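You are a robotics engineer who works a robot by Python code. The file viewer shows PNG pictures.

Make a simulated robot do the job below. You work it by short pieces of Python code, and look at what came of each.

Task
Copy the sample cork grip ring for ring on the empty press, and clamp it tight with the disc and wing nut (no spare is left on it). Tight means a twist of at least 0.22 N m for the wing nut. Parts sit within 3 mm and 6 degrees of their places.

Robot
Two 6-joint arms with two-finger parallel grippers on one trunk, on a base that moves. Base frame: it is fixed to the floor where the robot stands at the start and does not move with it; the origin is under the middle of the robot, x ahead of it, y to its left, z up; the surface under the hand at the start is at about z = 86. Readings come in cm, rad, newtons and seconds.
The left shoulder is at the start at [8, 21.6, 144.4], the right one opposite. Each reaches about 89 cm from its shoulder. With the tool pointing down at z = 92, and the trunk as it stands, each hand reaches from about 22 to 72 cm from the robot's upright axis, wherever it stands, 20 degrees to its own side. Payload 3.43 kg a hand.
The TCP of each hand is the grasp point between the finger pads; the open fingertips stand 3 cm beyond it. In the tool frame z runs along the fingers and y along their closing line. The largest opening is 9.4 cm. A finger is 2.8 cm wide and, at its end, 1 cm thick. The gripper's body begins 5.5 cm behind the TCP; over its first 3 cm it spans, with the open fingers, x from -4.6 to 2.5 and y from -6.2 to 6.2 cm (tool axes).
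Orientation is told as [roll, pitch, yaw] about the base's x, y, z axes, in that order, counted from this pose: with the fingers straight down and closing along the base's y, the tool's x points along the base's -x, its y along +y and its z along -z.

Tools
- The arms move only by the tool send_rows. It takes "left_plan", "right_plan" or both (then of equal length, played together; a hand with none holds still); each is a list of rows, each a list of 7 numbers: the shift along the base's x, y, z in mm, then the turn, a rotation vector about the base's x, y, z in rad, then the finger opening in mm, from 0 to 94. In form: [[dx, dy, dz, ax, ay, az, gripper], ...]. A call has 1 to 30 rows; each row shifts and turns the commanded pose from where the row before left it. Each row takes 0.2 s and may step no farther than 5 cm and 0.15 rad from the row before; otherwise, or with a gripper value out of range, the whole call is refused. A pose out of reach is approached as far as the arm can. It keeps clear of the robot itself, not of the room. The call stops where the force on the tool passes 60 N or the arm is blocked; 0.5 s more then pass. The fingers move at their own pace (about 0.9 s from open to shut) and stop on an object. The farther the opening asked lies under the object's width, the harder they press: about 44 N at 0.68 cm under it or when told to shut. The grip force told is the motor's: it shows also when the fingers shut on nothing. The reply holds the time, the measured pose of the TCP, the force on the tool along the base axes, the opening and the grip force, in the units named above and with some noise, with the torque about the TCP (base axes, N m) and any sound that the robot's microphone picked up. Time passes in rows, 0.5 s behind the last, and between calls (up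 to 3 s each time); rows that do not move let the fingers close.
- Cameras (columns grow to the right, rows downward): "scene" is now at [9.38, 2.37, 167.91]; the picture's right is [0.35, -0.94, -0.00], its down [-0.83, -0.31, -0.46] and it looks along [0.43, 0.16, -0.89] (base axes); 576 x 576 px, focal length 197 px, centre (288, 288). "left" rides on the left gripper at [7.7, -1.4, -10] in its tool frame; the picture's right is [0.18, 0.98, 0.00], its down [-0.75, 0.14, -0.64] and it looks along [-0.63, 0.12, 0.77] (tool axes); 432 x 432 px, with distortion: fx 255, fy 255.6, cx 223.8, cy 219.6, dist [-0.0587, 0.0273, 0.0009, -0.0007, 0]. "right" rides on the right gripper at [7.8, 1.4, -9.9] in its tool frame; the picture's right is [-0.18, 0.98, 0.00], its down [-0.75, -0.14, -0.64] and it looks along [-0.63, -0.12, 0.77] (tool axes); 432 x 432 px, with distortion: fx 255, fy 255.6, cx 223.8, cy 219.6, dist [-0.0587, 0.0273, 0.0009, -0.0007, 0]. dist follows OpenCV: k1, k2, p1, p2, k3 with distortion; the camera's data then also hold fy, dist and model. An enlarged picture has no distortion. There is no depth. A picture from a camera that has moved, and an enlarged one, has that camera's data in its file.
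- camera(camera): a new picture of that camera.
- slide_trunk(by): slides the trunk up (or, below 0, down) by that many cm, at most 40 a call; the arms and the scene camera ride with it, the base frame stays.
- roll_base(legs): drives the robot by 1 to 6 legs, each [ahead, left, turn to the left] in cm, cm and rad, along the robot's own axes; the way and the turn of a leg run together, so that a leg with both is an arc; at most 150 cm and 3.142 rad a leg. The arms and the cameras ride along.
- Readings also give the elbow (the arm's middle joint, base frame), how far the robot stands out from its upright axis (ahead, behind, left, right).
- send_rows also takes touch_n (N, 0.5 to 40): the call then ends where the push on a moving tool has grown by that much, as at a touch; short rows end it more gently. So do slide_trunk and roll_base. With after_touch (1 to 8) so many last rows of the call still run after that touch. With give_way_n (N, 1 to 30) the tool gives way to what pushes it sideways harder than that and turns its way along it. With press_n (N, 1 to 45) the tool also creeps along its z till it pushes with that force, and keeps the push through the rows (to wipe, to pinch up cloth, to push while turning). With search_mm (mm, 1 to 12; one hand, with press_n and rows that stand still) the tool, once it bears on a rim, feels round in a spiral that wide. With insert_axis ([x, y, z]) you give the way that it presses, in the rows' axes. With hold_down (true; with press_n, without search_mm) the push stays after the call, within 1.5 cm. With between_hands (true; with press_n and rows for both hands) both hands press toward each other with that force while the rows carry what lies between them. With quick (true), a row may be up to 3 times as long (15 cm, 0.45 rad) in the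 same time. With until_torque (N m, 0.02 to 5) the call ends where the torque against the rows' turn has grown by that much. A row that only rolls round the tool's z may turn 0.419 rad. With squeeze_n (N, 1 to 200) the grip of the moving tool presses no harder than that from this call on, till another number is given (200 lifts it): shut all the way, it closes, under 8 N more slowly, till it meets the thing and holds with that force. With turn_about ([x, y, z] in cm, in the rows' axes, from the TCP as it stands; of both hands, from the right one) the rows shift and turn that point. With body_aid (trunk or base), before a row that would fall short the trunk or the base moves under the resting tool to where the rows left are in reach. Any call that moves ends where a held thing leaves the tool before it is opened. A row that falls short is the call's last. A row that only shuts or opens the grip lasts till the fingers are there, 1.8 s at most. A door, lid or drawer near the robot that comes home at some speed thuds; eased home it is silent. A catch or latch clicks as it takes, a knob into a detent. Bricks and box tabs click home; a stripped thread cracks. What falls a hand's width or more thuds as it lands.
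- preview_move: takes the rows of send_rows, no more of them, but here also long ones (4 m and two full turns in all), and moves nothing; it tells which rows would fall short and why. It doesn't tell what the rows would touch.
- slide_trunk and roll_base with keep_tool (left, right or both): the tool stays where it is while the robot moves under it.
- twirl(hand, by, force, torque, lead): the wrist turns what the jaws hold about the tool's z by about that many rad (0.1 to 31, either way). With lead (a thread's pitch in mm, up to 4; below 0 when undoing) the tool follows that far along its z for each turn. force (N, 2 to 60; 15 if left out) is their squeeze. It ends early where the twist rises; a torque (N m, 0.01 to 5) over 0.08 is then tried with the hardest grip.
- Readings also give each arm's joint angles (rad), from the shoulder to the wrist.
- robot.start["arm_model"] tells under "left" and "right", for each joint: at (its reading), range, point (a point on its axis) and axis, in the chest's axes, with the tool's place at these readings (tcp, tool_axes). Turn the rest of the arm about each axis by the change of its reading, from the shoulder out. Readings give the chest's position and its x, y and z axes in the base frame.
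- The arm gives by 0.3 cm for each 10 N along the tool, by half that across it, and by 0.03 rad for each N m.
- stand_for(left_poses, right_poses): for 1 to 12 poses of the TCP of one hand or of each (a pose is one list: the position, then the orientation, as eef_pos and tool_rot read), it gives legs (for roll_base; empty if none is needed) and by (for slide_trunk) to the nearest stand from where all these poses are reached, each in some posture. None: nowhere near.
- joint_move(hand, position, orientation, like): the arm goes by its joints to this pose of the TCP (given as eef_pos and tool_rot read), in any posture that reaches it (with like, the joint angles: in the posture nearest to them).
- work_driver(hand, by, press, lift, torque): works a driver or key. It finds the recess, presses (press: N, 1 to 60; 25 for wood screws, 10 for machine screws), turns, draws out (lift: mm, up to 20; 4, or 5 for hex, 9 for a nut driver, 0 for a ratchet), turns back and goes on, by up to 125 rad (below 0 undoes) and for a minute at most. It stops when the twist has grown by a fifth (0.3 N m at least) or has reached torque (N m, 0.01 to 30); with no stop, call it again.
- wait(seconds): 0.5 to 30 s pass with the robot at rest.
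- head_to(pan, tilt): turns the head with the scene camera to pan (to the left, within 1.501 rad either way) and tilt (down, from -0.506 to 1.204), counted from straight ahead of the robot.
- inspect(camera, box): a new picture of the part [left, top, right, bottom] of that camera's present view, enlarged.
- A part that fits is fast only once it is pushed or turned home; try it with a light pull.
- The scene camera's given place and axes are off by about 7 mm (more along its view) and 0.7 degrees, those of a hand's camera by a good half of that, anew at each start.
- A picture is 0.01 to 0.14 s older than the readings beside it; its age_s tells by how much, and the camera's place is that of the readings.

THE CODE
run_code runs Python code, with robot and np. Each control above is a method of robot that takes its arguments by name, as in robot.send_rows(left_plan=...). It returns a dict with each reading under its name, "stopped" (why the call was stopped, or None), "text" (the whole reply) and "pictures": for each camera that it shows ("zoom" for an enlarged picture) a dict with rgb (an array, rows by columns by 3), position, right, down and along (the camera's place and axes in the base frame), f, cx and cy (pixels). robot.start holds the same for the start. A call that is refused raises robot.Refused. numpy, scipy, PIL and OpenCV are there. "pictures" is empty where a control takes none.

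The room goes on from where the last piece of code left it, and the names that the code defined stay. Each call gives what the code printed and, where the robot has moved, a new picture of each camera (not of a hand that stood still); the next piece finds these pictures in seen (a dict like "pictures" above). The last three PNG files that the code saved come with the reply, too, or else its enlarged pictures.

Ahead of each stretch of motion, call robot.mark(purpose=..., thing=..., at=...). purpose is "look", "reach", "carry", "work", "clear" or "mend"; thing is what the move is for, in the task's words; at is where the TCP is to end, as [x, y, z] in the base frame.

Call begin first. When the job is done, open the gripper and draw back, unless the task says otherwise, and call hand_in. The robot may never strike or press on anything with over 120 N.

Request:
begin()

```text
The code runs in /workdir/runs/start0.
time: 0.0
left_eef_pos: [51.06, 30.68, 99.95]
left_tool_rot: [0.001, 0.0, -0.001]
left_force: [-0.1, 0.9, 0.0]
left_torque: [0.03, 0.01, 0.01]
left_grip_width: 9.42
left_gripper_force: 0.1
left_joint angles: [0.209, 0.278, 0.0, 1.726, 0.0, -2.004, -0.209]
left_elbow: [20.95, 24.45, 110.19]
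right_eef_pos: [62.3, -20.68, 99.96]
right_tool_rot: [-0.001, 0.0, 0.002]
right_force: [0.1, 0.4, 0.2]
right_torque: [0.0, -0.01, 0.01]
right_grip_width: 9.42
right_gripper_force: 0.0
right_joint angles: [-0.017, 0.571, 0.0, 1.262, 0.0, -1.833, 0.017]
right_elbow: [30.59, -21.3, 115.96]
trunk travel left (down, up): [-77.5, 6.5]
robot x, y, heading: [-0.39, 0.01, -0.003]
stands out: [67.0, 33.2, 36.9, 30.4]
chest position: [0.04, 0.11, 144.32]
chest axes: [[1.0, 0.0, -0.0003], [0.0, 1.0, 0.0], [0.0003, 0.0, 1.0]]
head pan, tilt: [0.356, 1.089]
at 0 s; pictures: scene, right, left
```

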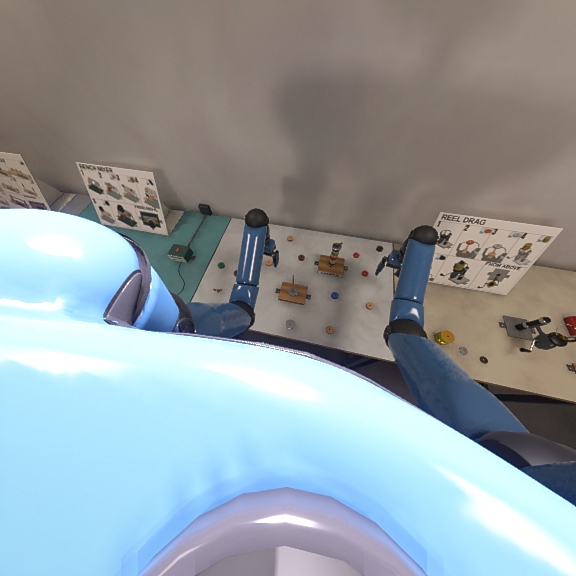

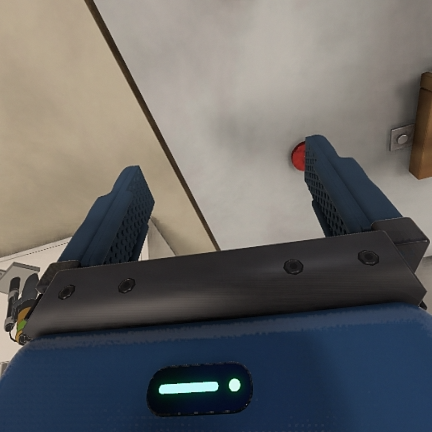

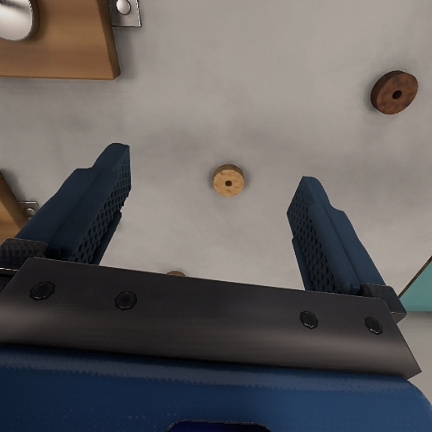

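```python
import numpy as np, cv2
from PIL import Image
print(robot.start.keys())
for k,v in robot.start['pictures'].items():
    print(k,{a:b for a,b in v.items() if a!='rgb'})
r=robot.inspect(camera='scene',box=[205,200,405,400])
z0=r['pictures']['zoom']; print({a:b for a,b in z0.items() if a!='rgb'}, z0['rgb'].shape)
r=robot.inspect(camera='scene',box=[300,225,370,295])
z1=r['pictures']['zoom']
r=robot.inspect(camera='scene',box=[260,260,330,330])
z2=r['pictures']['zoom']
```

```text
dict_keys(['stopped', 'text', 'time', 'left_eef_pos', 'left_tool_rot', 'left_force', 'left_torque', 'left_grip_width', 'left_gripper_force', 'left_joint angles', 'left_elbow', 'right_eef_pos', 'right_tool_rot', 'right_force', 'right_torque', 'right_grip_width', 'right_gripper_force', 'right_joint angles', 'right_elbow', 'trunk travel left (down, up)', 'robot x, y, heading', 'stands out', 'chest position', 'chest axes', 'head pan, tilt', 'pictures', 'arm_model'])
scene {'position': array([  9.38,   2.37, 167.91]), 'right': array([ 3.489e-01, -9.372e-01, -1.000e-04]), 'down': array([-0.8306, -0.3092, -0.4632]), 'along': array([ 0.434 ,  0.1616, -0.8863]), 'f': 197.2, 'cx': 288.0, 'cy': 288.0, 'age_s': 0.044}
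right {'position': array([ 54.64, -19.15, 109.84]), 'right': array([ 1.837e-01,  9.830e-01, -7.000e-04]), 'down': array([ 0.7546, -0.1405,  0.641 ]), 'along': array([ 0.63  , -0.1182, -0.7676]), 'f': 255.0, 'cx': 223.8, 'cy': 219.6, 'fy': 255.6, 'dist': array([-0.0587,  0.0273,  0.0009, -0.0007,  0.    ]), 'model': 'radial', 'age_s': 0.045}
left {'position': array([ 43.3 ,  29.21, 109.89]), 'right': array([-1.855e-01,  9.826e-01,  2.000e-04]), 'down': array([0.7544, 0.1424, 0.6409]), 'along': array([ 0.6297,  0.119 , -0.7677]), 'f': 255.0, 'cx': 223.8, 'cy': 219.6, 'fy': 255.6, 'dist': array([-0.0587,  0.0273,  0.0009, -0.0007,  0.    ]), 'model': 'radial', 'age_s': 0.033}
{'position': array([  9.38,   2.37, 167.91]), 'right': array([ 3.489e-01, -9.372e-01, -1.000e-04]), 'down': array([-0.8306, -0.3092, -0.4632]), 'along': array([ 0.434 ,  0.1616, -0.8863]), 'f': 568.0, 'cx': 239.0, 'cy': 253.4, 'age_s': 0.044} (576, 576, 3)
at 0 s; pictures: 002_zoom.png, 003_zoom.png, 004_zoom.png
```

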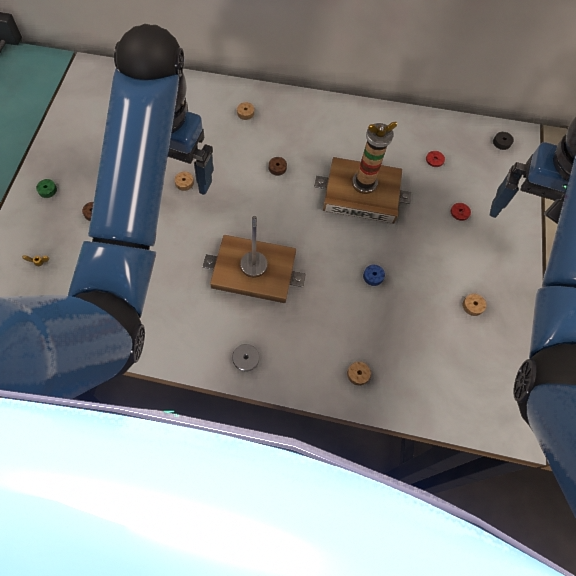

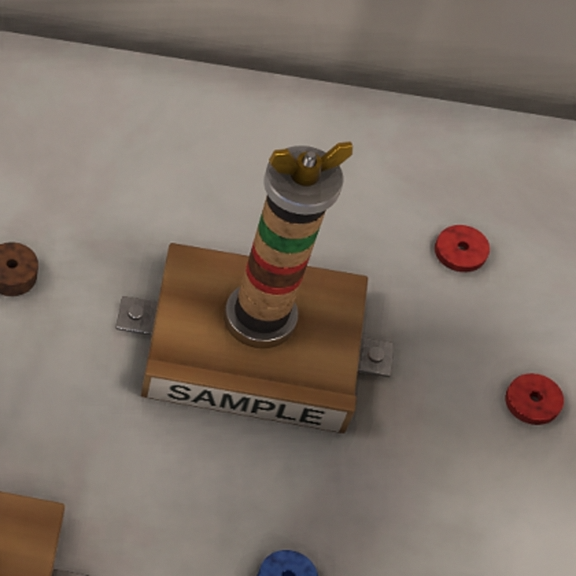

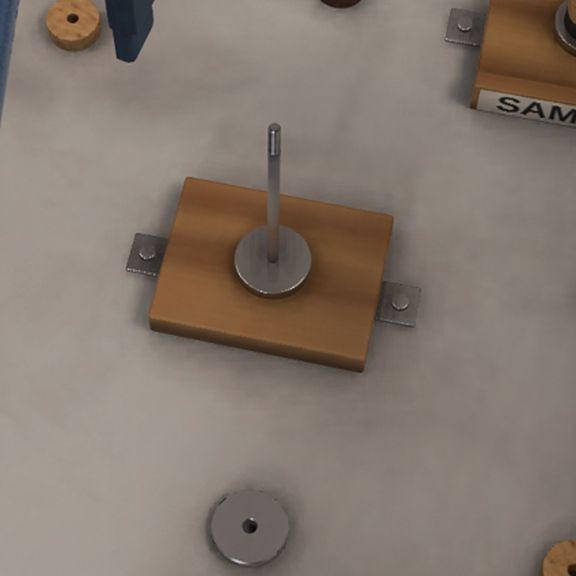

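```python
def zoom(cam,box):
    return robot.inspect(camera=cam,box=box)['pictures']['zoom']
zs=zoom('scene',[320,238,352,270])
Image.fromarray(zs['rgb']).resize((1152,1152),Image.LANCZOS).save('s.png')
za=zoom('scene',[205,230,305,330]); Image.fromarray(za['rgb']).resize((1000,1000),Image.LANCZOS).save('a.png')
zb=zoom('scene',[310,235,410,335]); Image.fromarray(zb['rgb']).resize((1000,1000),Image.LANCZOS).save('b.png')
print(robot.start['arm_model'])
```

```text
{'left': {'at': [0.20892, 0.27786, 0.0, 1.72631, 0.0, -2.00416, -0.20892], 'range': [[-1.8675, 1.8675], [-1.15192, 2.16421], [0.0, 0.0], [0.03491, 2.56563], [-2.86234, 2.86234], [-2.00713, 2.00713], [-3.00197, 3.00197]], 'point': [[7.96, 21.56, 10.21], [7.96, 21.56, 0.02], [10.88, 22.18, -10.43], [21.18, 24.36, -33.81], [31.72, 26.6, -32.9], [50.89, 30.66, -23.83], [50.89, 30.66, -30.83]], 'axis': [[-0.0003, 0.0, 1.0], [0.2075, -0.9782, 0.0], [0.0, 0.0, 0.0], [0.2075, -0.9782, 0.0], [-0.8877, -0.1883, -0.4202], [0.2075, -0.9782, 0.0], [-0.0003, -0.0001, 1.0]], 'slides': [False, False, False, False, False, False, False], 'tcp': [50.89, 30.66, -44.33], 'tool_axes': [[-1.0, 0.0, -0.0003], [0.0, 1.0, 0.0001], [0.0003, 0.0001, -1.0]]}, 'right': {'at': [-0.0178, 0.5709, 0.0, 1.26117, 0.0, -1.83225, 0.0178], 'range': [[-1.8675, 1.8675], [-1.15192, 2.16421], [0.0, 0.0], [0.03491, 2.56563], [-2.86234, 2.86234], [-2.00713, 2.00713], [-3.00197, 3.00197]], 'point': [[7.96, -21.57, 10.21], [7.96, -21.57, 0.02], [13.84, -21.46, -9.12], [30.66, -21.16, -28.47], [41.44, -20.97, -29.41], [62.29, -20.6, -23.83], [62.29, -20.6, -30.83]], 'axis': [[0.0003, 0.0, -1.0], [0.0178, -0.9998, 0.0], [0.0, 0.0, 0.0], [0.0178, -0.9998, 0.0], [0.9658, 0.0172, 0.2586], [0.0178, -0.9998, 0.0], [0.0002, 0.0, -1.0]], 'slides': [False, False, False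, False, False, False, False], 'tcp': [62.3, -20.6, -44.33], 'tool_axes': [[-1.0, 0.0, -0.0002], [0.0, 1.0, 0.0], [0.0002, 0.0, -1.0]]}}
at 0 s; pictures: s.png, a.png, b.png
```

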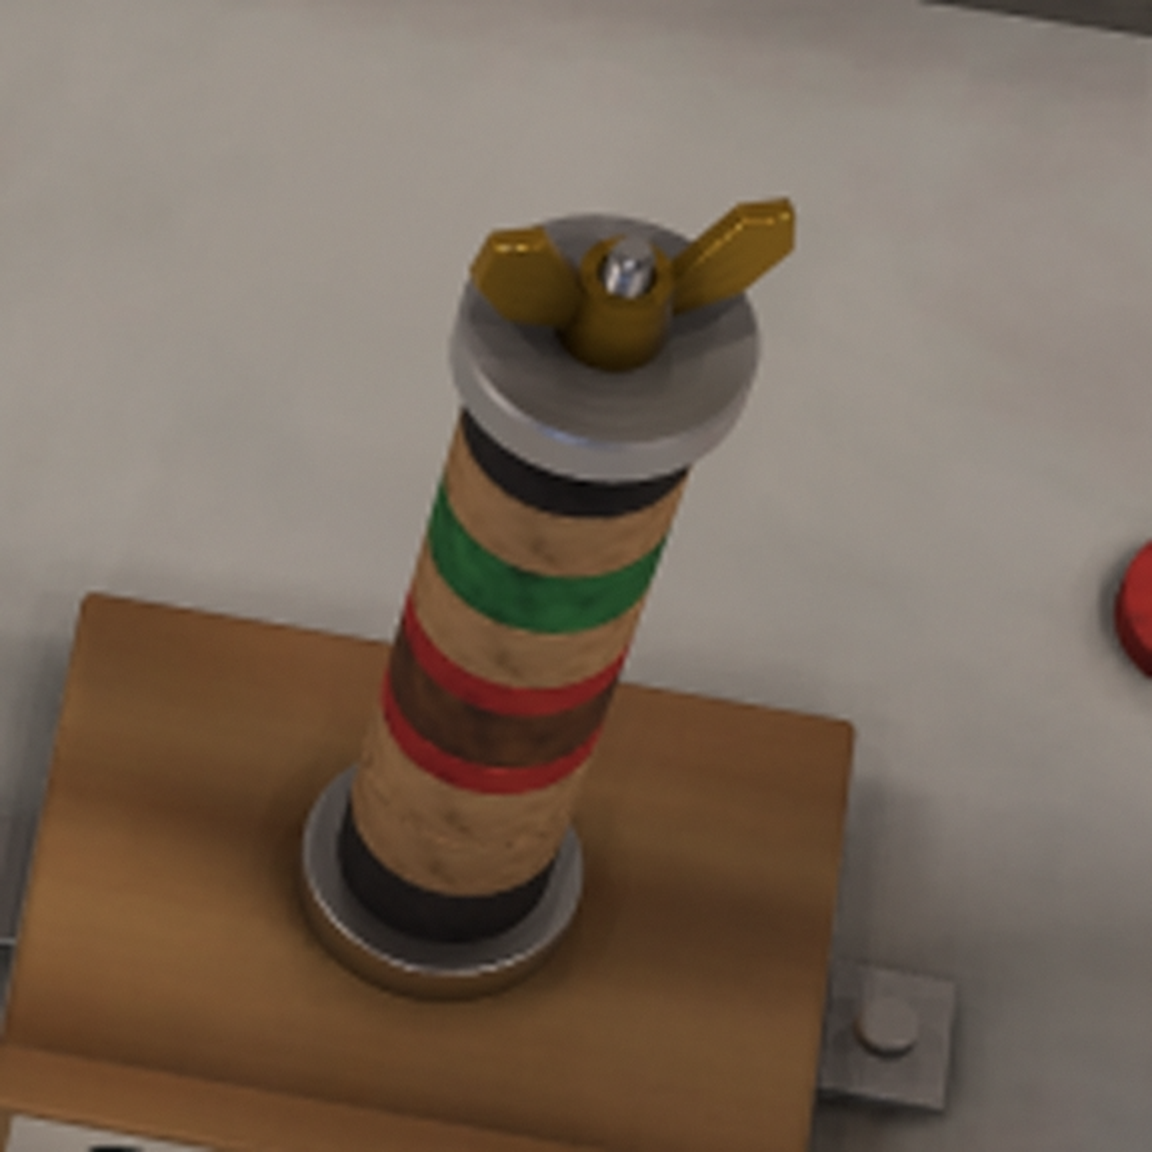

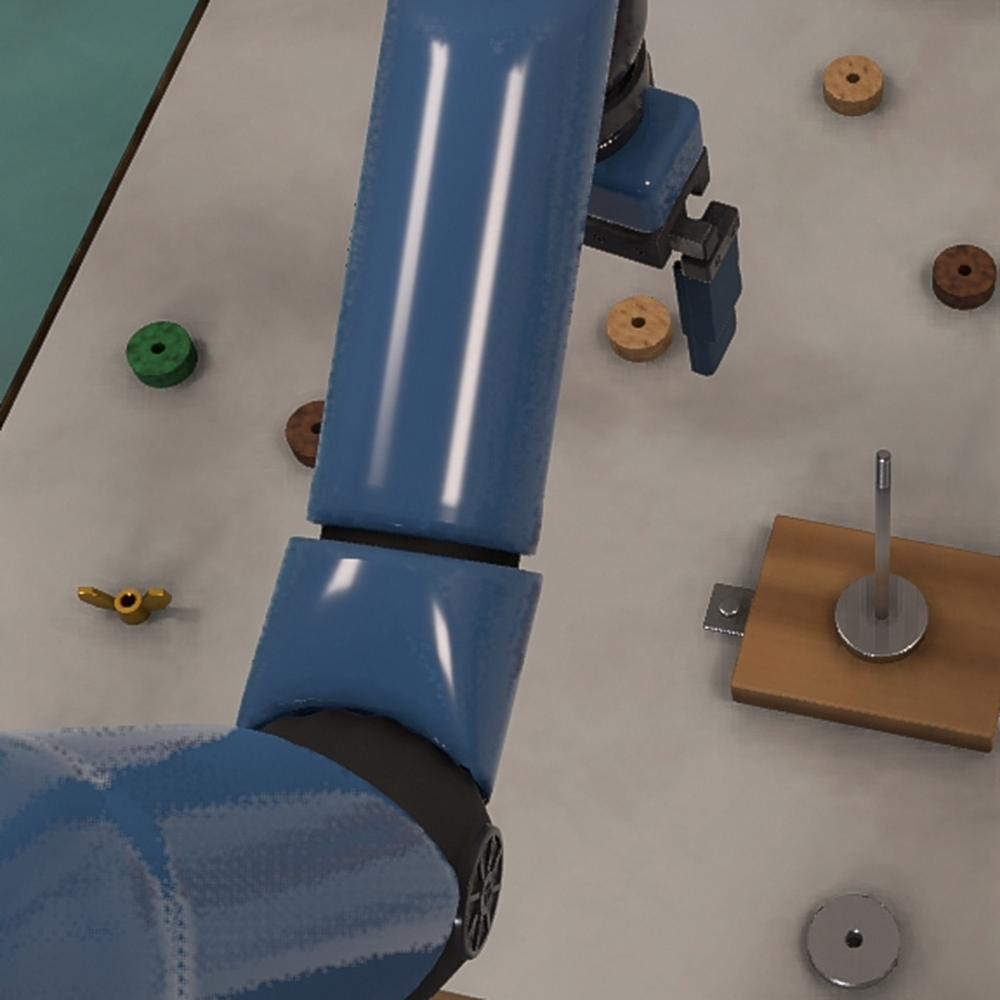

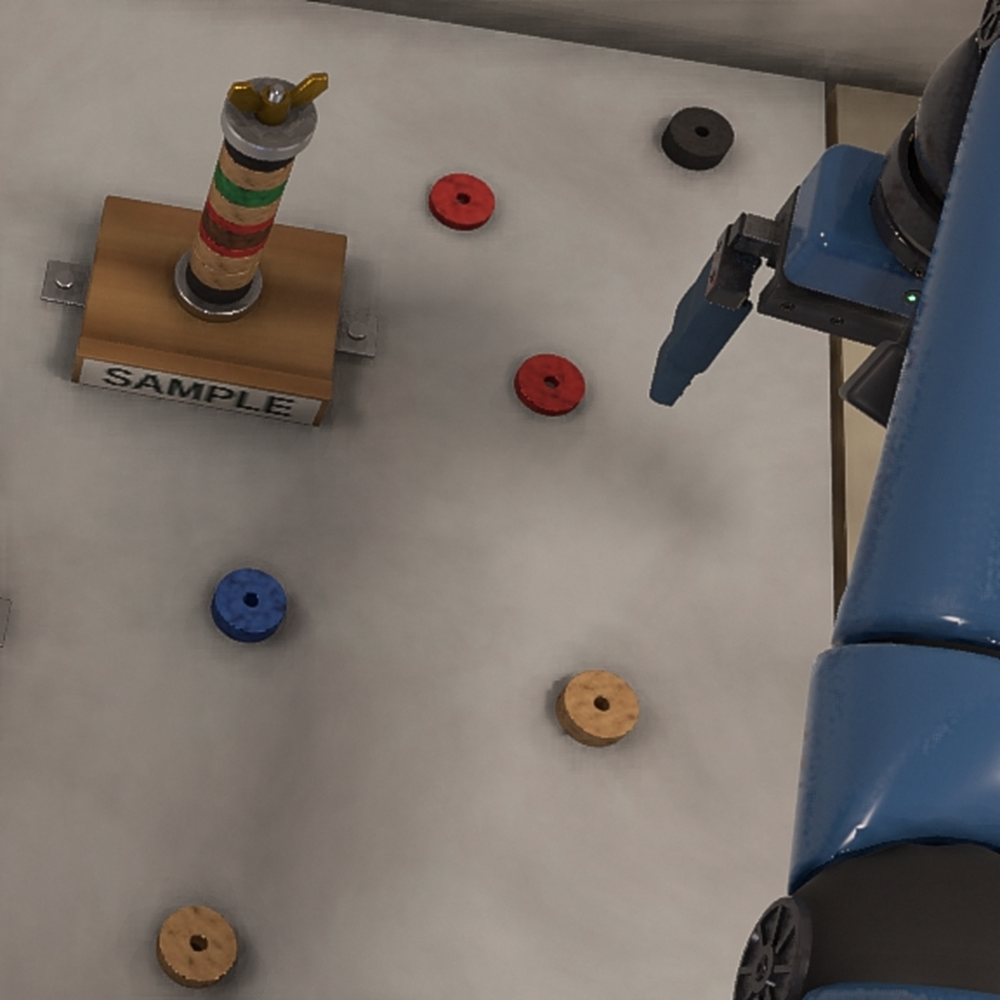

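```python
def ray(p,u,v):
    if 'dist' in p:
        K=np.array([[p['f'],0,p['cx']],[0,p.get('fy',p['f']),p['cy']],[0,0,1]])
        x,y=cv2.undistortPoints(np.array([[[u,v]]],float),K,np.array(p['dist']))[0,0]
    else:
        x=(u-p['cx'])/p['f']; y=(v-p['cy'])/p['f']
    d=p['along']+x*p['right']+y*p['down']
    return np.array(p['position'],float),d/np.linalg.norm(d)
def hit(p,u,v,z):
    o,d=ray(p,u,v); return o+d*(z-o[2])/d[2]
def proj(p,P):
    d=np.array(P,float)-p['position']
    x,y,z=d@p['right'],d@p['down'],d@p['along']
    x/=z;y/=z
    if 'dist' in p:
        k1,k2,p1,p2,k3=p['dist']; r2=x*x+y*y; s=1+k1*r2+k2*r2*r2
        x,y=x*s+2*p1*x*y+p2*(r2+2*x*x), y*s+p1*(r2+2*y*y)+2*p2*x*y
    return np.array([p['cx']+p['f']*x,p['cy']+p.get('fy',p['f'])*y])
s=576/1000
for n,(u,v) in dict(green=(158,348),brownL=(317,429),nat1=(638,323),nat2=(853,78),brown2=(964,270),nut=(128,601),disc=(854,939)).items():
    print(n,hit(za,u*s,v*s,87.2).round(1))
for n,(u,v) in dict(black=(702,131),red1=(463,198),red2=(551,381),blue=(251,599),nat3=(602,703),nat4=(199,943)).items():
    print(n,hit(zb,u*s,v*s,87.2).round(1))
for z in (88,89,90,91): print('press',z,hit(za,881*s,615*s,z).round(1))
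L0=robot.start['pictures']['left'];R0=robot.start['pictures']['right']
print('L nat',hit(L0,228,183,87.2),'brown',hit(L0,397,95,87.2), hit(L0,177,275,87.2))
print('R red',hit(R0,303,157,86.6))
zl=zoom('left',[0,0,432,432])
zr=zoom('right',[216,50,432,266])
zc=zoom('scene',[360,230,460,330])
```

```text
green [49.4 52.6 87.2]
brownL [48.  43.1 87.2]
nat1 [59.  31.  87.2]
nat2 [77.6 26.5 87.2]
brown2 [67.7 16.9 87.2]
nut [36.6 46.9 87.2]
disc [33.3 10.2 87.2]
black [ 87.3 -19.4  87.2]
red1 [78.7 -8.7 87.2]
red2 [ 69.4 -14.8  87.2]
blue [53.  -4.2 87.2]
nat3 [ 53.5 -19.9  87.2]
nat4 [36.8 -6.  87.2]
press 88 [47.6 14.2 88. ]
press 89 [47.2 14.  89. ]
press 90 [46.7 13.9 90. ]
press 91 [46.2 13.7 91. ]
L nat [56.98438388 32.24016494 87.2       ] brown [45.79351162 44.53168077 87.2       ] [73.19975811 28.0899113  87.2       ]
R red [ 67.20605159 -13.50746789  86.6       ]
at 0 s; pictures: 008_zoom.png, 009_zoom.png, 010_zoom.png
```

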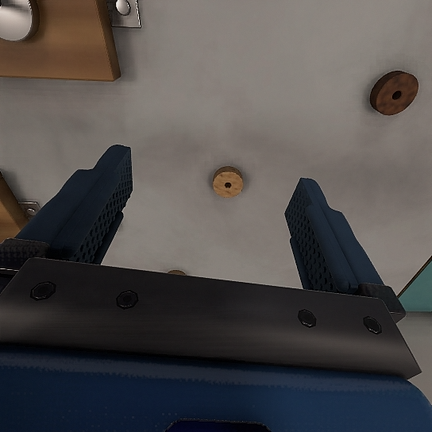

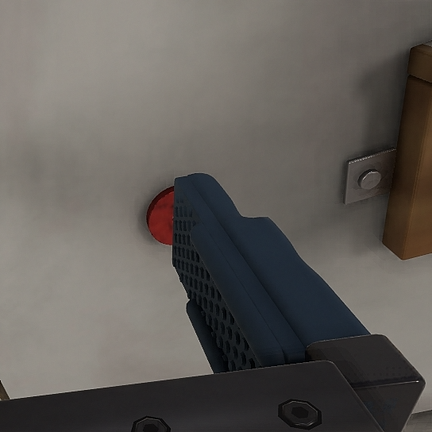

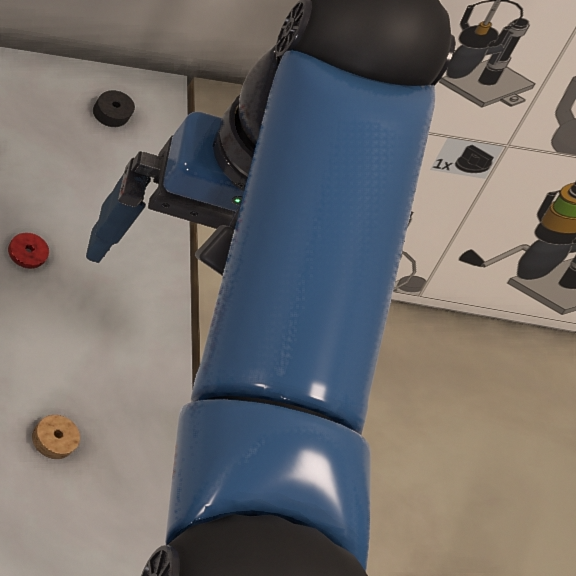

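```python
S0=robot.start['pictures']['scene']
def topview(p,z,x0,x1,y0,y1,sc=8,grid=10):
    xs=np.arange(x1,x0,-1/sc); ys=np.arange(y1,y0,-1/sc)
    X,Y=np.meshgrid(xs,ys,indexing='ij')
    d=np.stack([X,Y,np.full_like(X,z)],-1)-p['position']
    x,y,w=d@p['right'],d@p['down'],d@p['along']; x=x/w;y=y/w
    if 'dist' in p:
        k1,k2,p1,p2,k3=p['dist']; r2=x*x+y*y; s=1+k1*r2+k2*r2*r2
        x,y=x*s+2*p1*x*y+p2*(r2+2*x*x), y*s+p1*(r2+2*y*y)+2*p2*x*y
    im=cv2.remap(p['rgb'],(p['cx']+p['f']*x).astype('f4'),(p['cy']+p.get('fy',p['f'])*y).astype('f4'),cv2.INTER_CUBIC)
    if grid:
        for gx in np.arange(np.ceil(x0/grid)*grid,x1,grid):
            r=int(round((x1-gx)*sc)); cv2.line(im,(0,r),(im.shape[1],r),(0,255,255),1); cv2.putText(im,'%g'%gx,(2,r-2),0,0.45,(255,255,0),1)
        for gy in np.arange(np.ceil(y0/grid)*grid,y1,grid):
            c=int(round((y1-gy)*sc)); cv2.line(im,(c,0),(c,im.shape[0]),(0,255,255),1); cv2.putText(im,'%g'%gy,(c+2,12),0,0.45,(255,255,0),1)
    return im
Image.fromarray(topview(z0,86,0,110,-45,80)).save('top.png')
zq=zoom('scene',[260,320,420,480])
Image.fromarray(zq['rgb']).resize((900,900)).save('q.png')
print(robot.stand_for(right_poses=[[85,-18,89,0,0,0],[45,15.5,110,0,0,0],[35,-5,89,0,0,0]]))
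```

```text
{'stopped': None, 'text': 'legs: None\nby: None', 'legs': None, 'by': None, 'pictures': {}}
at 0 s; pictures: scene, top.png, q.png
```

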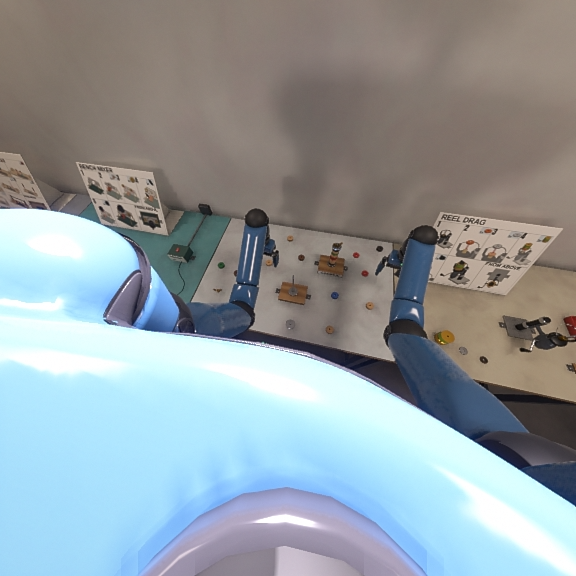

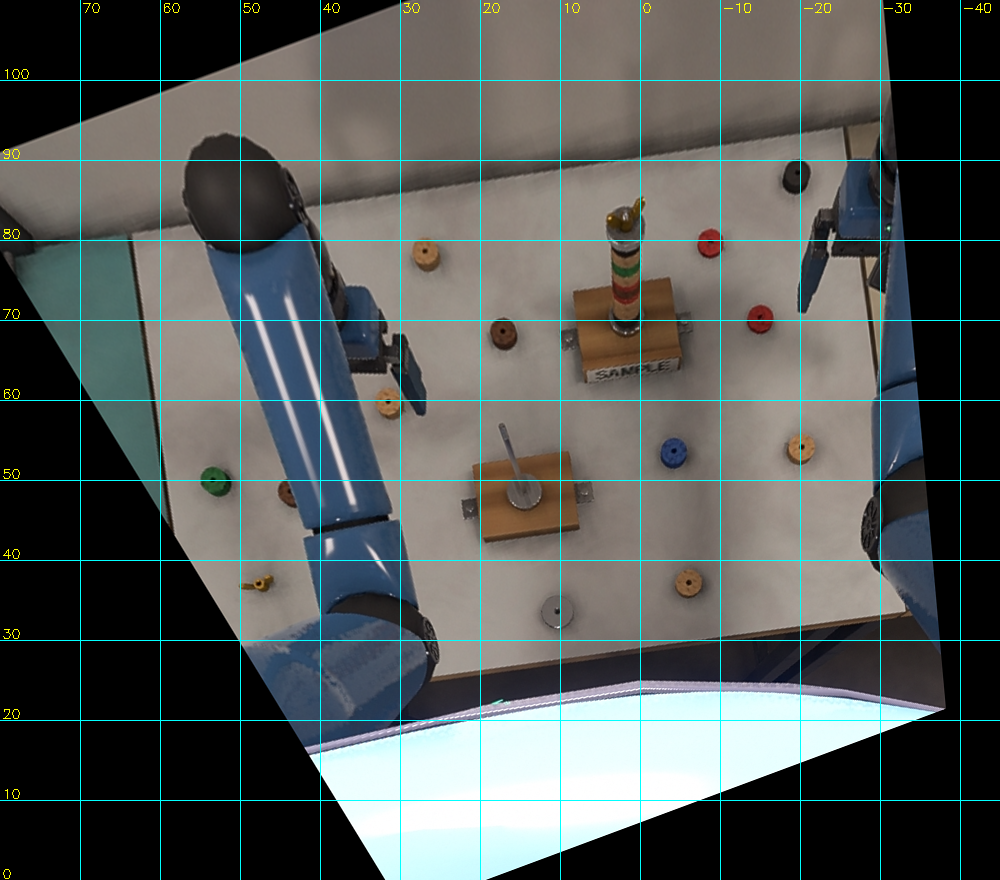

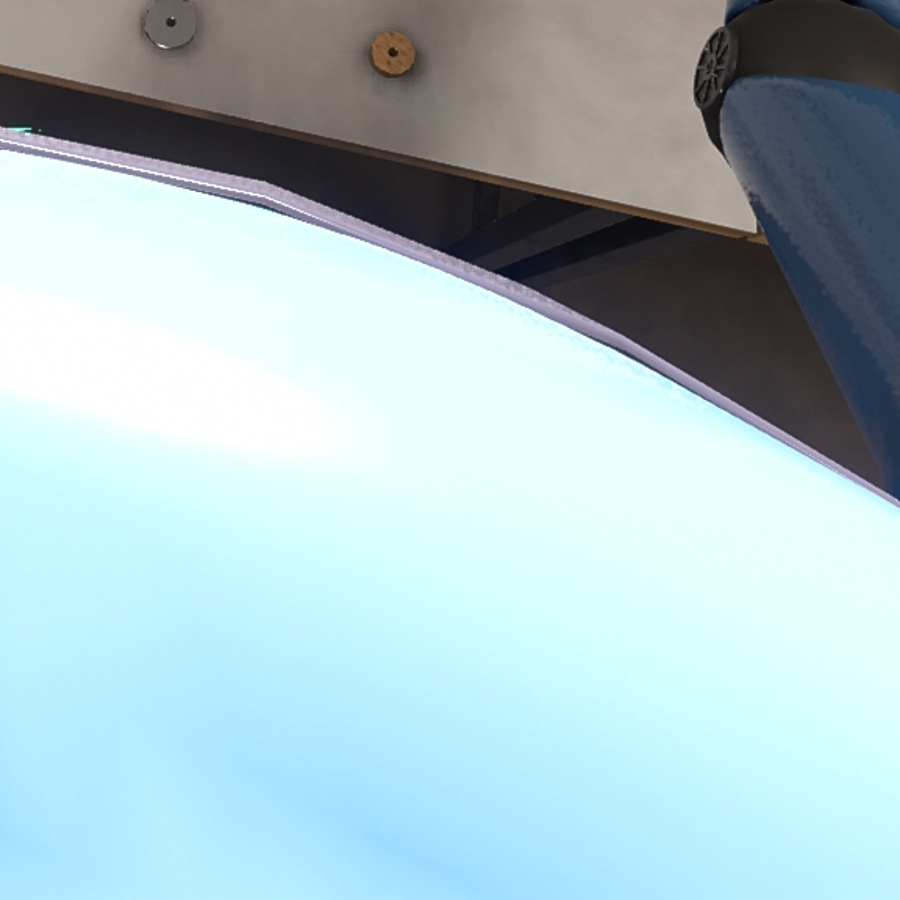

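```python
from scipy.spatial.transform import Rotation as Rot
from scipy.optimize import least_squares
def tile(ims,name,n=2,sz=600):
    ims=[cv2.resize(i,(sz,sz),interpolation=cv2.INTER_CUBIC) for i in ims]
    while len(ims)%n: ims.append(np.zeros_like(ims[0]))
    Image.fromarray(np.vstack([np.hstack(ims[i:i+n]) for i in range(0,len(ims),n)])).save(name)
zrod=zoom('scene',[277,270,309,302]); zf=zoom('scene',[255,236,291,272]); zcam=zoom('scene',[372,240,412,280])
zbl=zoom('left',[358,56,430,128]); znl=zoom('left',[192,144,264,216]); zb2=zoom('scene',[285,242,317,274])
tile([zrod['rgb'],zf['rgb'],zcam['rgb'],zbl['rgb'],znl['rgb'],zb2['rgb']],'t.png',3)
zfl=zoom('left',[30,130,170,270]); zfr=zoom('left',[270,165,410,305])
tile([zfl['rgb'],zfr['rgb']],'f.png',2,800)
AM=robot.start['arm_model']
def fk(h,q,full=False):
    m=AM[h]; R=np.eye(3); t=np.zeros(3); pts=[]
    for i in range(7):
        a=np.array(m['axis'][i]); p=np.array(m['point'][i]); pts.append(R@p+t)
        if i==2: continue
        Ri=Rot.from_rotvec(a/np.linalg.norm(a)*(q[i]-m['at'][i])).as_matrix()
        t=t+R@(p-Ri@p); R=R@Ri
    P=R@np.array(m['tcp'])+t; RR=R@np.array(m['tool_axes']).T
    return (P,RR,pts) if full else (P,RR)
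def ik(h,P,R,chest,q0):
    idx=[0,1,3,4,5,6]
    def f(x):
        q=np.zeros(7);q[idx]=x; p,r=fk(h,q)
        return np.r_[p+chest-P,20*Rot.from_matrix(r@R.T).as_rotvec()]
    s=least_squares(f,np.array(q0)[idx]); q=np.zeros(7);q[idx]=s.x
    rg=np.array(AM[h]['range']); mar=np.minimum(q-rg[:,0],rg[:,1]-q); mar[2]=9
    return q,np.linalg.norm(s.fun),mar.min(),int(mar.argmin())
def Rtop(psi,th):
    z=np.array([np.sin(th)*np.cos(psi),np.sin(th)*np.sin(psi),-np.cos(th)])
    x=np.array([np.cos(th)*np.cos(psi),np.cos(th)*np.sin(psi),np.sin(th)])
    return np.c_[x,np.cross(z,x),z]
TH=np.radians(33); G=np.array([-0.4,0,2.45])
def test(h,name,P,psi,dz):
    R=Rtop(psi,TH); T=np.array(P)-R@G
    out=[]
    for sg in (1,-1):
        q,e,m,j=ik(h,T,R,np.array([0,0.1,144.3+dz]),[0,0.5,0,1.3,0,-1.3,sg*2.7])
        el=fk(h,q,True)[2][3]+[0,0,144.3+dz]
        if abs(q[6])<3.15: print(h,name,'psi',psi,'dz',dz,q.round(2),'err %.2f mar %.2f j%d'%(e,m,j+1),'elbow',el.round(0))
for dz in (-20,-24):
    test('right','black',[85.2,-18,86.6],0.4,dz)
    test('left','nat2',[75.4,27.8,86.6],-0.4,dz)
for dz in (-4,-9):
    for psi in (0.3,0.5,1.1,1.3): test('right','rodtop',[45,15.4,105],psi,dz)
    for psi in (-0.5,-0.8,-1.1): test('left','rodtop',[45,15.4,105],psi,dz)
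    test('right','red1',[76.7,-7.4,86.4],0.6,dz)
```

```text
right black psi 0.4 dz -20 [ 0.02  1.2   0.    0.22  0.29 -0.9   2.6 ] err 0.10 mar 0.18 j4 elbow [ 43. -22. 115.]
left nat2 psi -0.4 dz -20 [ 0.19  0.7   0.    1.21  0.31 -1.42  2.58] err 0.00 mar 0.42 j7 elbow [34. 27. 99.]
right black psi 0.4 dz -24 [ 0.02  1.11  0.    0.53  0.25 -1.12  2.67] err 0.00 mar 0.33 j7 elbow [ 42. -22. 108.]
left nat2 psi -0.4 dz -24 [ 0.19  0.73  0.    1.28  0.31 -1.52  2.61] err 0.00 mar 0.39 j7 elbow [34. 27. 96.]
right rodtop psi 0.3 dz -4 [-0.92  0.32  0.    1.94 -0.33 -1.76 -2.67] err 0.00 mar 0.24 j6 elbow [ 17. -10. 107.]
right rodtop psi 0.5 dz -4 [-0.87  0.3   0.    1.98 -0.2  -1.73 -2.86] err 0.00 mar 0.14 j7 elbow [ 17. -11. 107.]
right rodtop psi 1.1 dz -4 [-0.69  0.3   0.    1.97  0.22 -1.73  2.83] err 0.00 mar 0.17 j7 elbow [ 19. -13. 107.]
right rodtop psi 1.3 dz -4 [-0.64  0.33  0.    1.93  0.35 -1.77  2.64] err 0.00 mar 0.24 j6 elbow [ 20. -12. 107.]
left rodtop psi -0.5 dz -4 [-0.02 -0.05  0.    2.43  0.27 -1.85  2.8 ] err 0.00 mar 0.13 j4 elbow [ 10.  22. 104.]
left rodtop psi -0.8 dz -4 [ 0.09  0.01  0.    2.37  0.47 -1.95  2.53] err 0.00 mar 0.06 j6 elbow [ 12.  22. 104.]
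left rodtop psi -1.1 dz -4 [ 0.14  0.09  0.    2.27  0.63 -2.06  2.28] err 0.00 mar -0.06 j6 elbow [ 15.  23. 105.]
right red1 psi 0.6 dz -4 [-0.12  0.94  0.    0.22  0.41 -0.68  2.4 ] err 0.04 mar 0.18 j4 elbow [ 39. -18. 122.]
right rodtop psi 0.3 dz -9 [-0.92  0.41  0.    1.99 -0.34 -1.9  -2.72] err 0.00 mar 0.11 j6 elbow [ 19.  -7. 104.]
right rodtop psi 0.5 dz -9 [-0.87  0.38  0.    2.04 -0.21 -1.87 -2.89] err 0.00 mar 0.11 j7 elbow [ 19.  -9. 103.]
right rodtop psi 1.1 dz -9 [-0.69  0.39  0.    2.03  0.23 -1.87  2.86] err 0.00 mar 0.13 j6 elbow [ 21. -11. 103.]
right rodtop psi 1.3 dz -9 [-0.64  0.41  0.    1.99  0.36 -1.9   2.69] err 0.00 mar 0.10 j6 elbow [ 22. -11. 104.]
left rodtop psi -0.5 dz -9 [-0.02  0.08  0.    2.51  0.29 -2.05  2.86] err 0.00 mar -0.04 j6 elbow [14. 21. 99.]
left rodtop psi -0.8 dz -9 [ 0.09  0.13  0.    2.44  0.52 -2.11  2.63] err 0.00 mar -0.11 j6 elbow [ 16.  22. 100.]
left rodtop psi -1.1 dz -9 [ 0.14  0.2   0.    2.34  0.69 -2.2   2.41] err 0.00 mar -0.19 j6 elbow [ 19.  23. 100.]
right red1 psi 0.6 dz -9 [-0.12  0.76  0.    0.74  0.3  -1.    2.57] err 0.00 mar 0.44 j7 elbow [ 35. -18. 112.]
at 0 s; pictures: t.png, f.png
```

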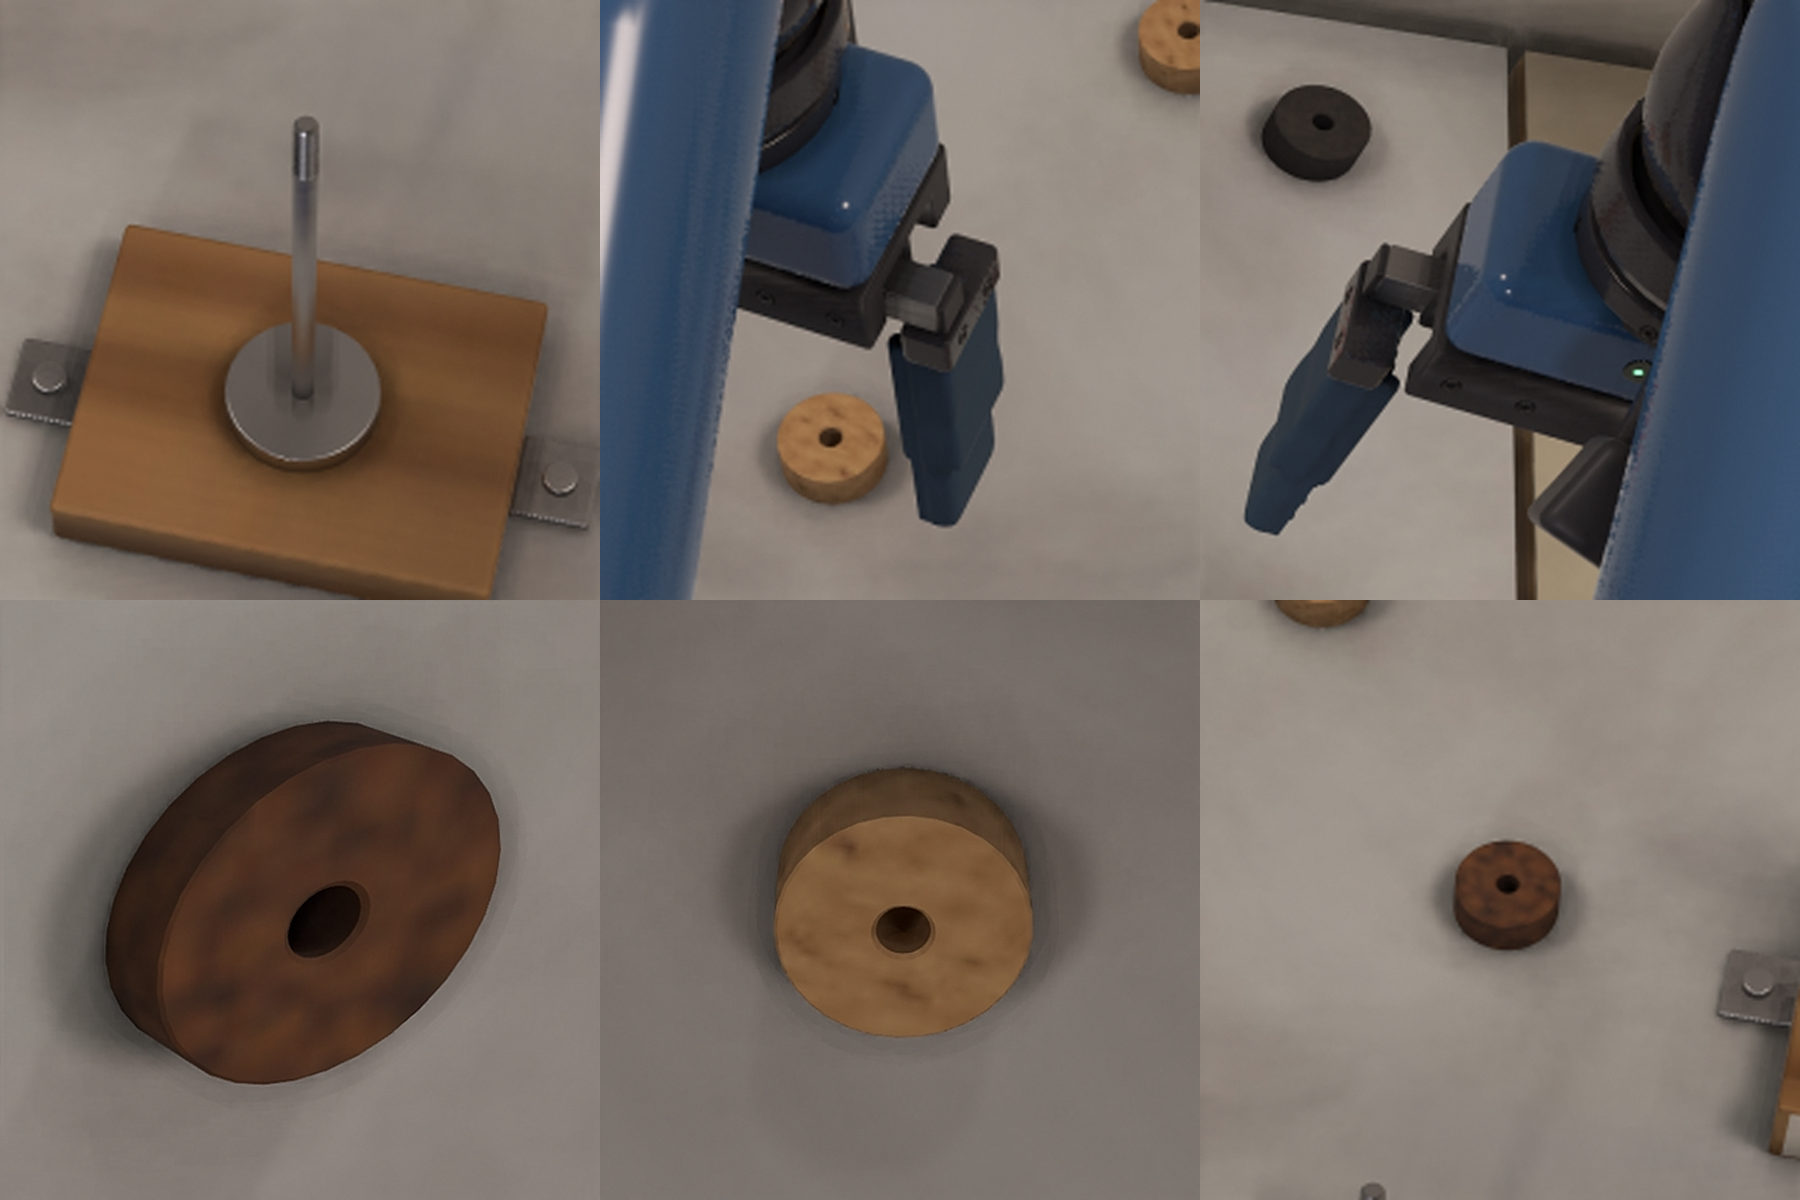

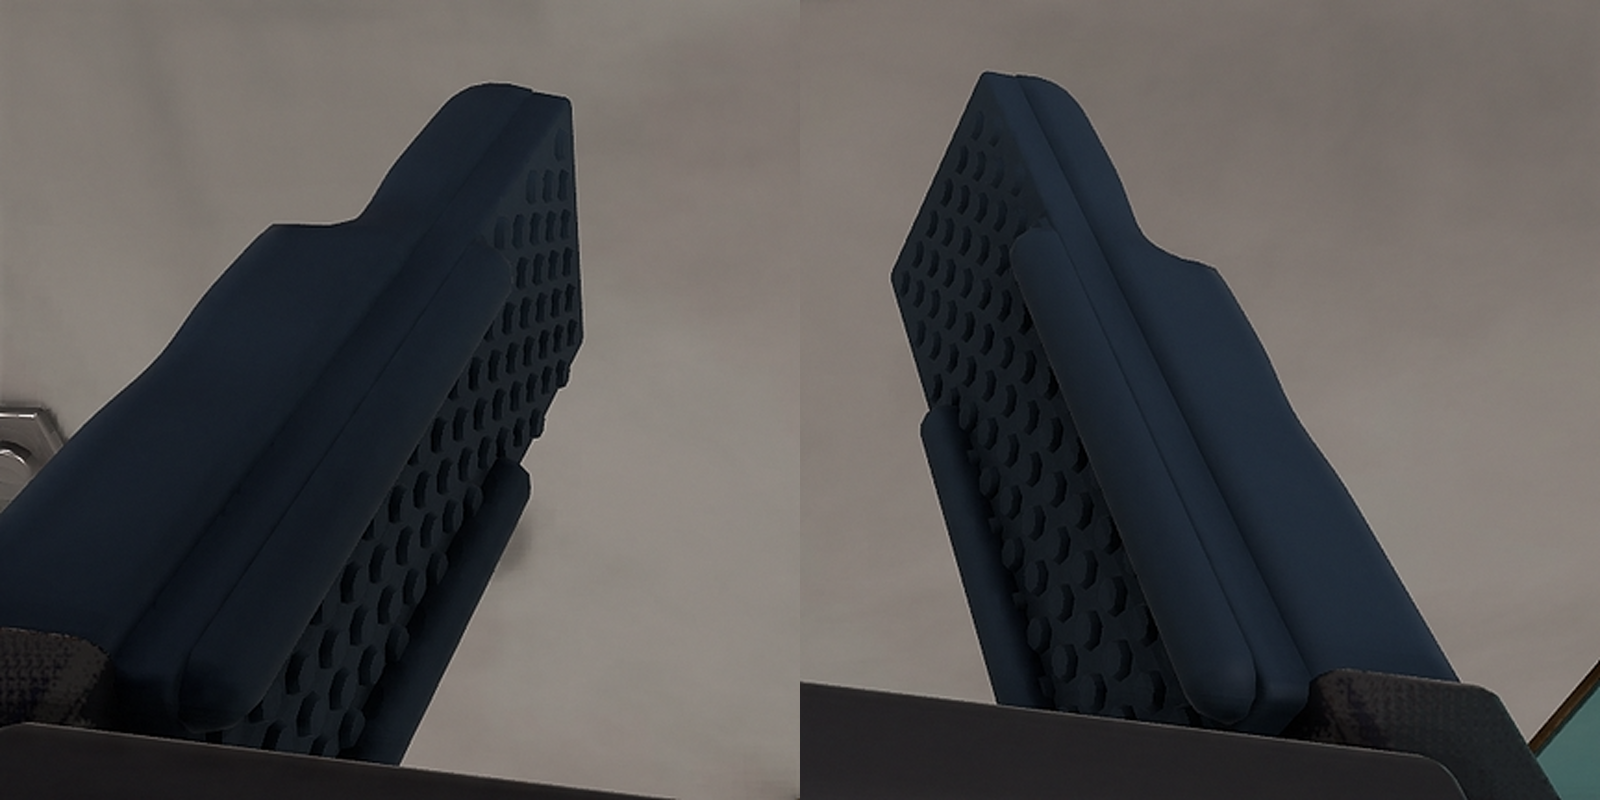

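```python
R0m=np.diag([-1.,1,-1])
def Rof(rpy): return Rot.from_euler('xyz',rpy).as_matrix()@R0m
ST=dict(robot.start)
def pose(h): return np.array(ST[h+'_eef_pos'],float),Rof(ST[h+'_tool_rot'])
P,R=pose('left')
for p,pts,y in ((zfl,[(570,98),(582,340),(500,222)],-4.71),(zfr,[(985-800,72),(891-800,275),(1048-800,218)],4.71)):
    for u,v in pts:
        o,d=ray(p,u*432/800,v*432/800); o=R.T@(o-P); d=R.T@d
        print((o+d*(y-o[1])/d[1]).round(2))
def rows_from(h,poses,grips,start=None):
    P,R=start or pose(h); rows=[]
    for (p,r),g in zip(poses,grips):
        rows.append([*(10*(p-P)),*Rot.from_matrix(r@R.T).as_rotvec(),float(g)]); P,R=p,r
    return [[float(x) for x in r] for r in rows]
def check(h,poses,dz=None,verbose=False):
    q=np.array(ST[h+'_joint angles']); ch=np.array(ST['chest position'],float); worst=(9,0,0); emax=0; elz=999
    if dz is not None: ch=ch+[0,0,dz]
    for i,(p,r) in enumerate(poses):
        q,e,m,j=ik(h,p,r,ch,q); el=fk(h,q,True)[2][3]+ch; elz=min(elz,el[2])
        if verbose: print(i,q.round(2),round(e,2),round(m,2),el.round(0))
        if m<worst[0]: worst=(round(m,2),'j%d'%(j+1),i)
        emax=max(emax,e)
    print(h,'margin',worst,'err %.2f'%emax,'min elbow z %.0f'%elz,'end q',q.round(2))
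def sm(s): s=np.clip(s,0,1); return s*s*(3-2*s)
def ease(n,a=0.18):
    t=(np.arange(n)+0.5)/n; v=np.minimum(1,np.minimum(t,1-t)/a); return np.cumsum(v)/v.sum()
TH=np.radians(34); G=np.array([-0.95,0,2.55])
N=26; plans={}
for h,tgt,p0,p1 in (('right',[83.5,-18.5,113.6],np.pi,0.4),('left',[75,28,113.6],-np.pi,-0.4)):
    P,R=pose(h); T=np.array(tgt)-Rtop(p1,TH)@G; ps=[]
    for s in ease(N):
        p=P+(T-P)*np.array([s,s,sm((s-0.25)/0.75)])
        ps.append((p,Rtop(p0+(p1-p0)*s,TH*sm((s-0.3)/0.7))))
    check(h,ps); plans[h]=rows_from(h,ps,np.linspace(92,50,N))
    print(np.abs(np.linalg.norm(np.array(plans[h])[:,3:6],axis=1)).max())
print(robot.preview_move(left_plan=plans['left'],right_plan=plans['right'])['text'])
```

```text
[ 2.47 -4.71  0.67]
[ 0.18 -4.71  0.64]
[ 2.3  -4.71 -1.06]
[0.98 4.71 3.55]
[-1.98  4.71  3.65]
[0.91 4.71 0.93]
right margin (np.float64(0.18), 'j6', 0) err 0.10 min elbow z 116 end q [ 0.03  1.02  0.    0.82  0.24 -1.3   2.71]
0.1415111770112673
left margin (np.float64(0.01), 'j6', 0) err 0.00 min elbow z 111 end q [ 0.2   0.76  0.    1.34  0.32 -1.58  2.63]
0.1415111770112673
every row is in reach
at 0 s; pictures: scene
```

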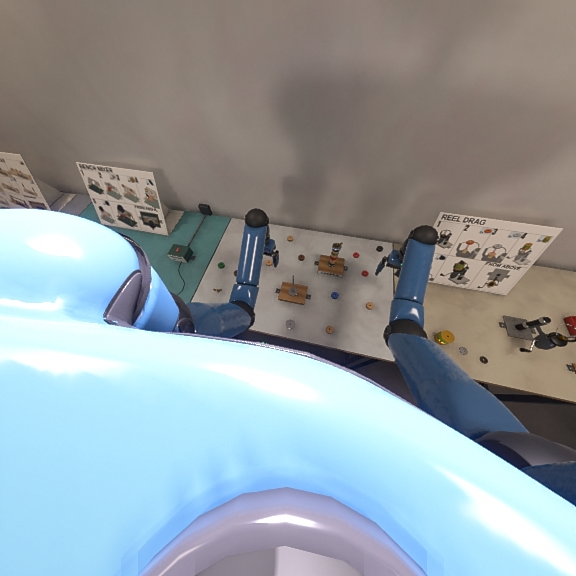

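```python
LOG=[]
def upd(r,show=True):
    global ST
    ST.update({k:v for k,v in r.items() if k not in('pictures','text')})
    if show:
        print('t',r.get('time'),'stopped',r['stopped'],'chest',r.get('chest position'))
        for h in('left','right'):
            if h+'_eef_pos' in r: print(' ',h,r[h+'_eef_pos'],r[h+'_tool_rot'],'F',r[h+'_force'],'w',r[h+'_grip_width'],r[h+'_gripper_force'])
        for l in r['text'].split('\n'):
            if any(w in l.lower() for w in('sound','heard','short','touch','note')): print('  >>',l)
    return r
robot.mark(purpose='reach',thing='black ring and natural ring',at=[82.9,-18.8,116.2])
r=robot.send_rows(left_plan=plans['left'],right_plan=plans['right']); print(r['text']); upd(r,False)
print(r['pictures'].keys())
```

```text
time: 5.7
left_eef_pos: [74.32, 28.33, 116.09]
left_tool_rot: [-0.001, 0.592, 2.743]
left_force: [0.9, 0.1, 0.1]
left_torque: [0.03, -0.01, 0.01]
left_grip_width: 5.01
left_gripper_force: 0.0
left_joint angles: [0.199, 0.752, 0.0, 1.353, 0.318, -1.593, 2.637]
left_elbow: [35.18, 26.74, 120.29]
right_eef_pos: [83.11, -18.5, 116.24]
right_tool_rot: [-0.002, 0.592, -2.744]
right_force: [0.4, -0.4, 0.4]
right_torque: [0.01, -0.03, 0.01]
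right_grip_width: 4.99
right_gripper_force: 0.2
right_joint angles: [0.023, 1.021, 0.0, 0.813, 0.241, -1.293, 2.719]
right_elbow: [40.69, -22.4, 128.45]
left joints allow a turn about the tool's z of: [5.585, -0.349]
right joints allow a turn about the tool's z of: [0.175, -5.585]
trunk travel left (down, up): [-77.5, 6.5]
robot x, y, heading: [-0.39, 0.01, -0.003]
stands out: [86.9, 33.2, 37.8, 30.4]
chest position: [0.08, 0.04, 144.2]
chest axes: [[1.0, 0.0, -0.0003], [0.0, 1.0, -0.0001], [0.0003, 0.0001, 1.0]]
head pan, tilt: [0.356, 1.089]
dict_keys([])
at 6 s; pictures: scene, right, left
```

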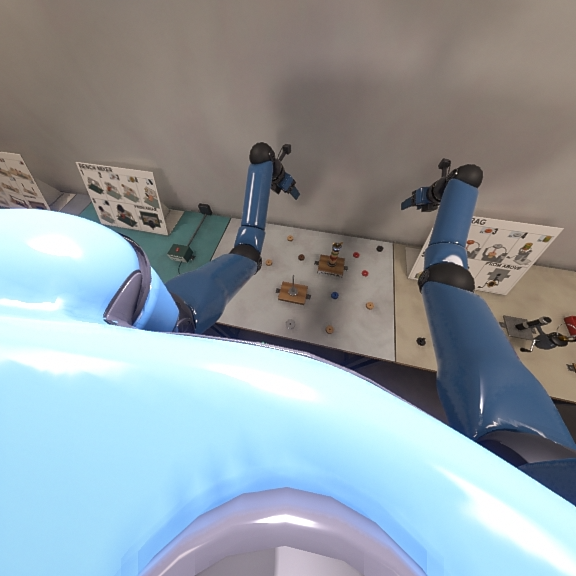

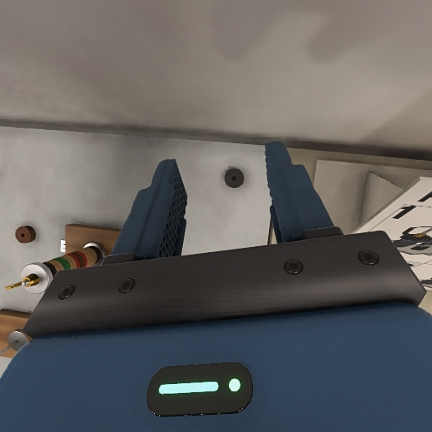

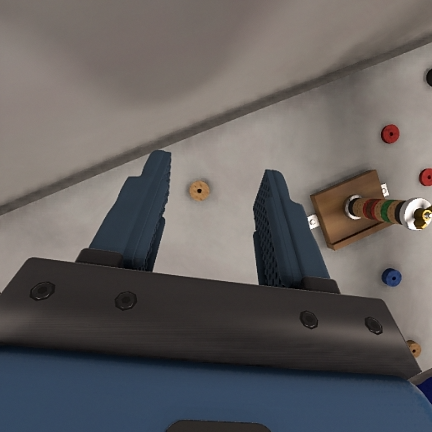

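```python
P1={k:dict(v) for k,v in seen.items()}; pose1={h:pose(h) for h in('left','right')}
zA=zoom('scene',[195,205,315,325]); zB=zoom('scene',[360,140,500,280])
zR=zoom('right',[198,141,270,213]); zL=zoom('left',[163,154,235,226]); zS=zoom('left',[324,155,432,263]); zR2=zoom('right',[260,100,432,272])
tile([zA['rgb'],zB['rgb']],'a.png',2,900)
tile([zR['rgb'],zL['rgb'],zS['rgb'],zR2['rgb']],'b.png',2,700)
print(hit(P1['right'],234,177,87.2),hit(P1['left'],199,190,87.2))
for u,v in ((100,133),(234,142),(300,150)): print('wall',hit(P1['right'],u,v,86))
```

```text
[ 85.80708375 -16.43274988  87.2       ] [75.76929236 29.04252257 87.2       ]
wall [87.75092497  8.32254384 86.        ]
wall [ 91.37035209 -14.94202678  86.        ]
wall [ 92.60141697 -25.63753822  86.        ]
at 6 s; pictures: a.png, b.png
```

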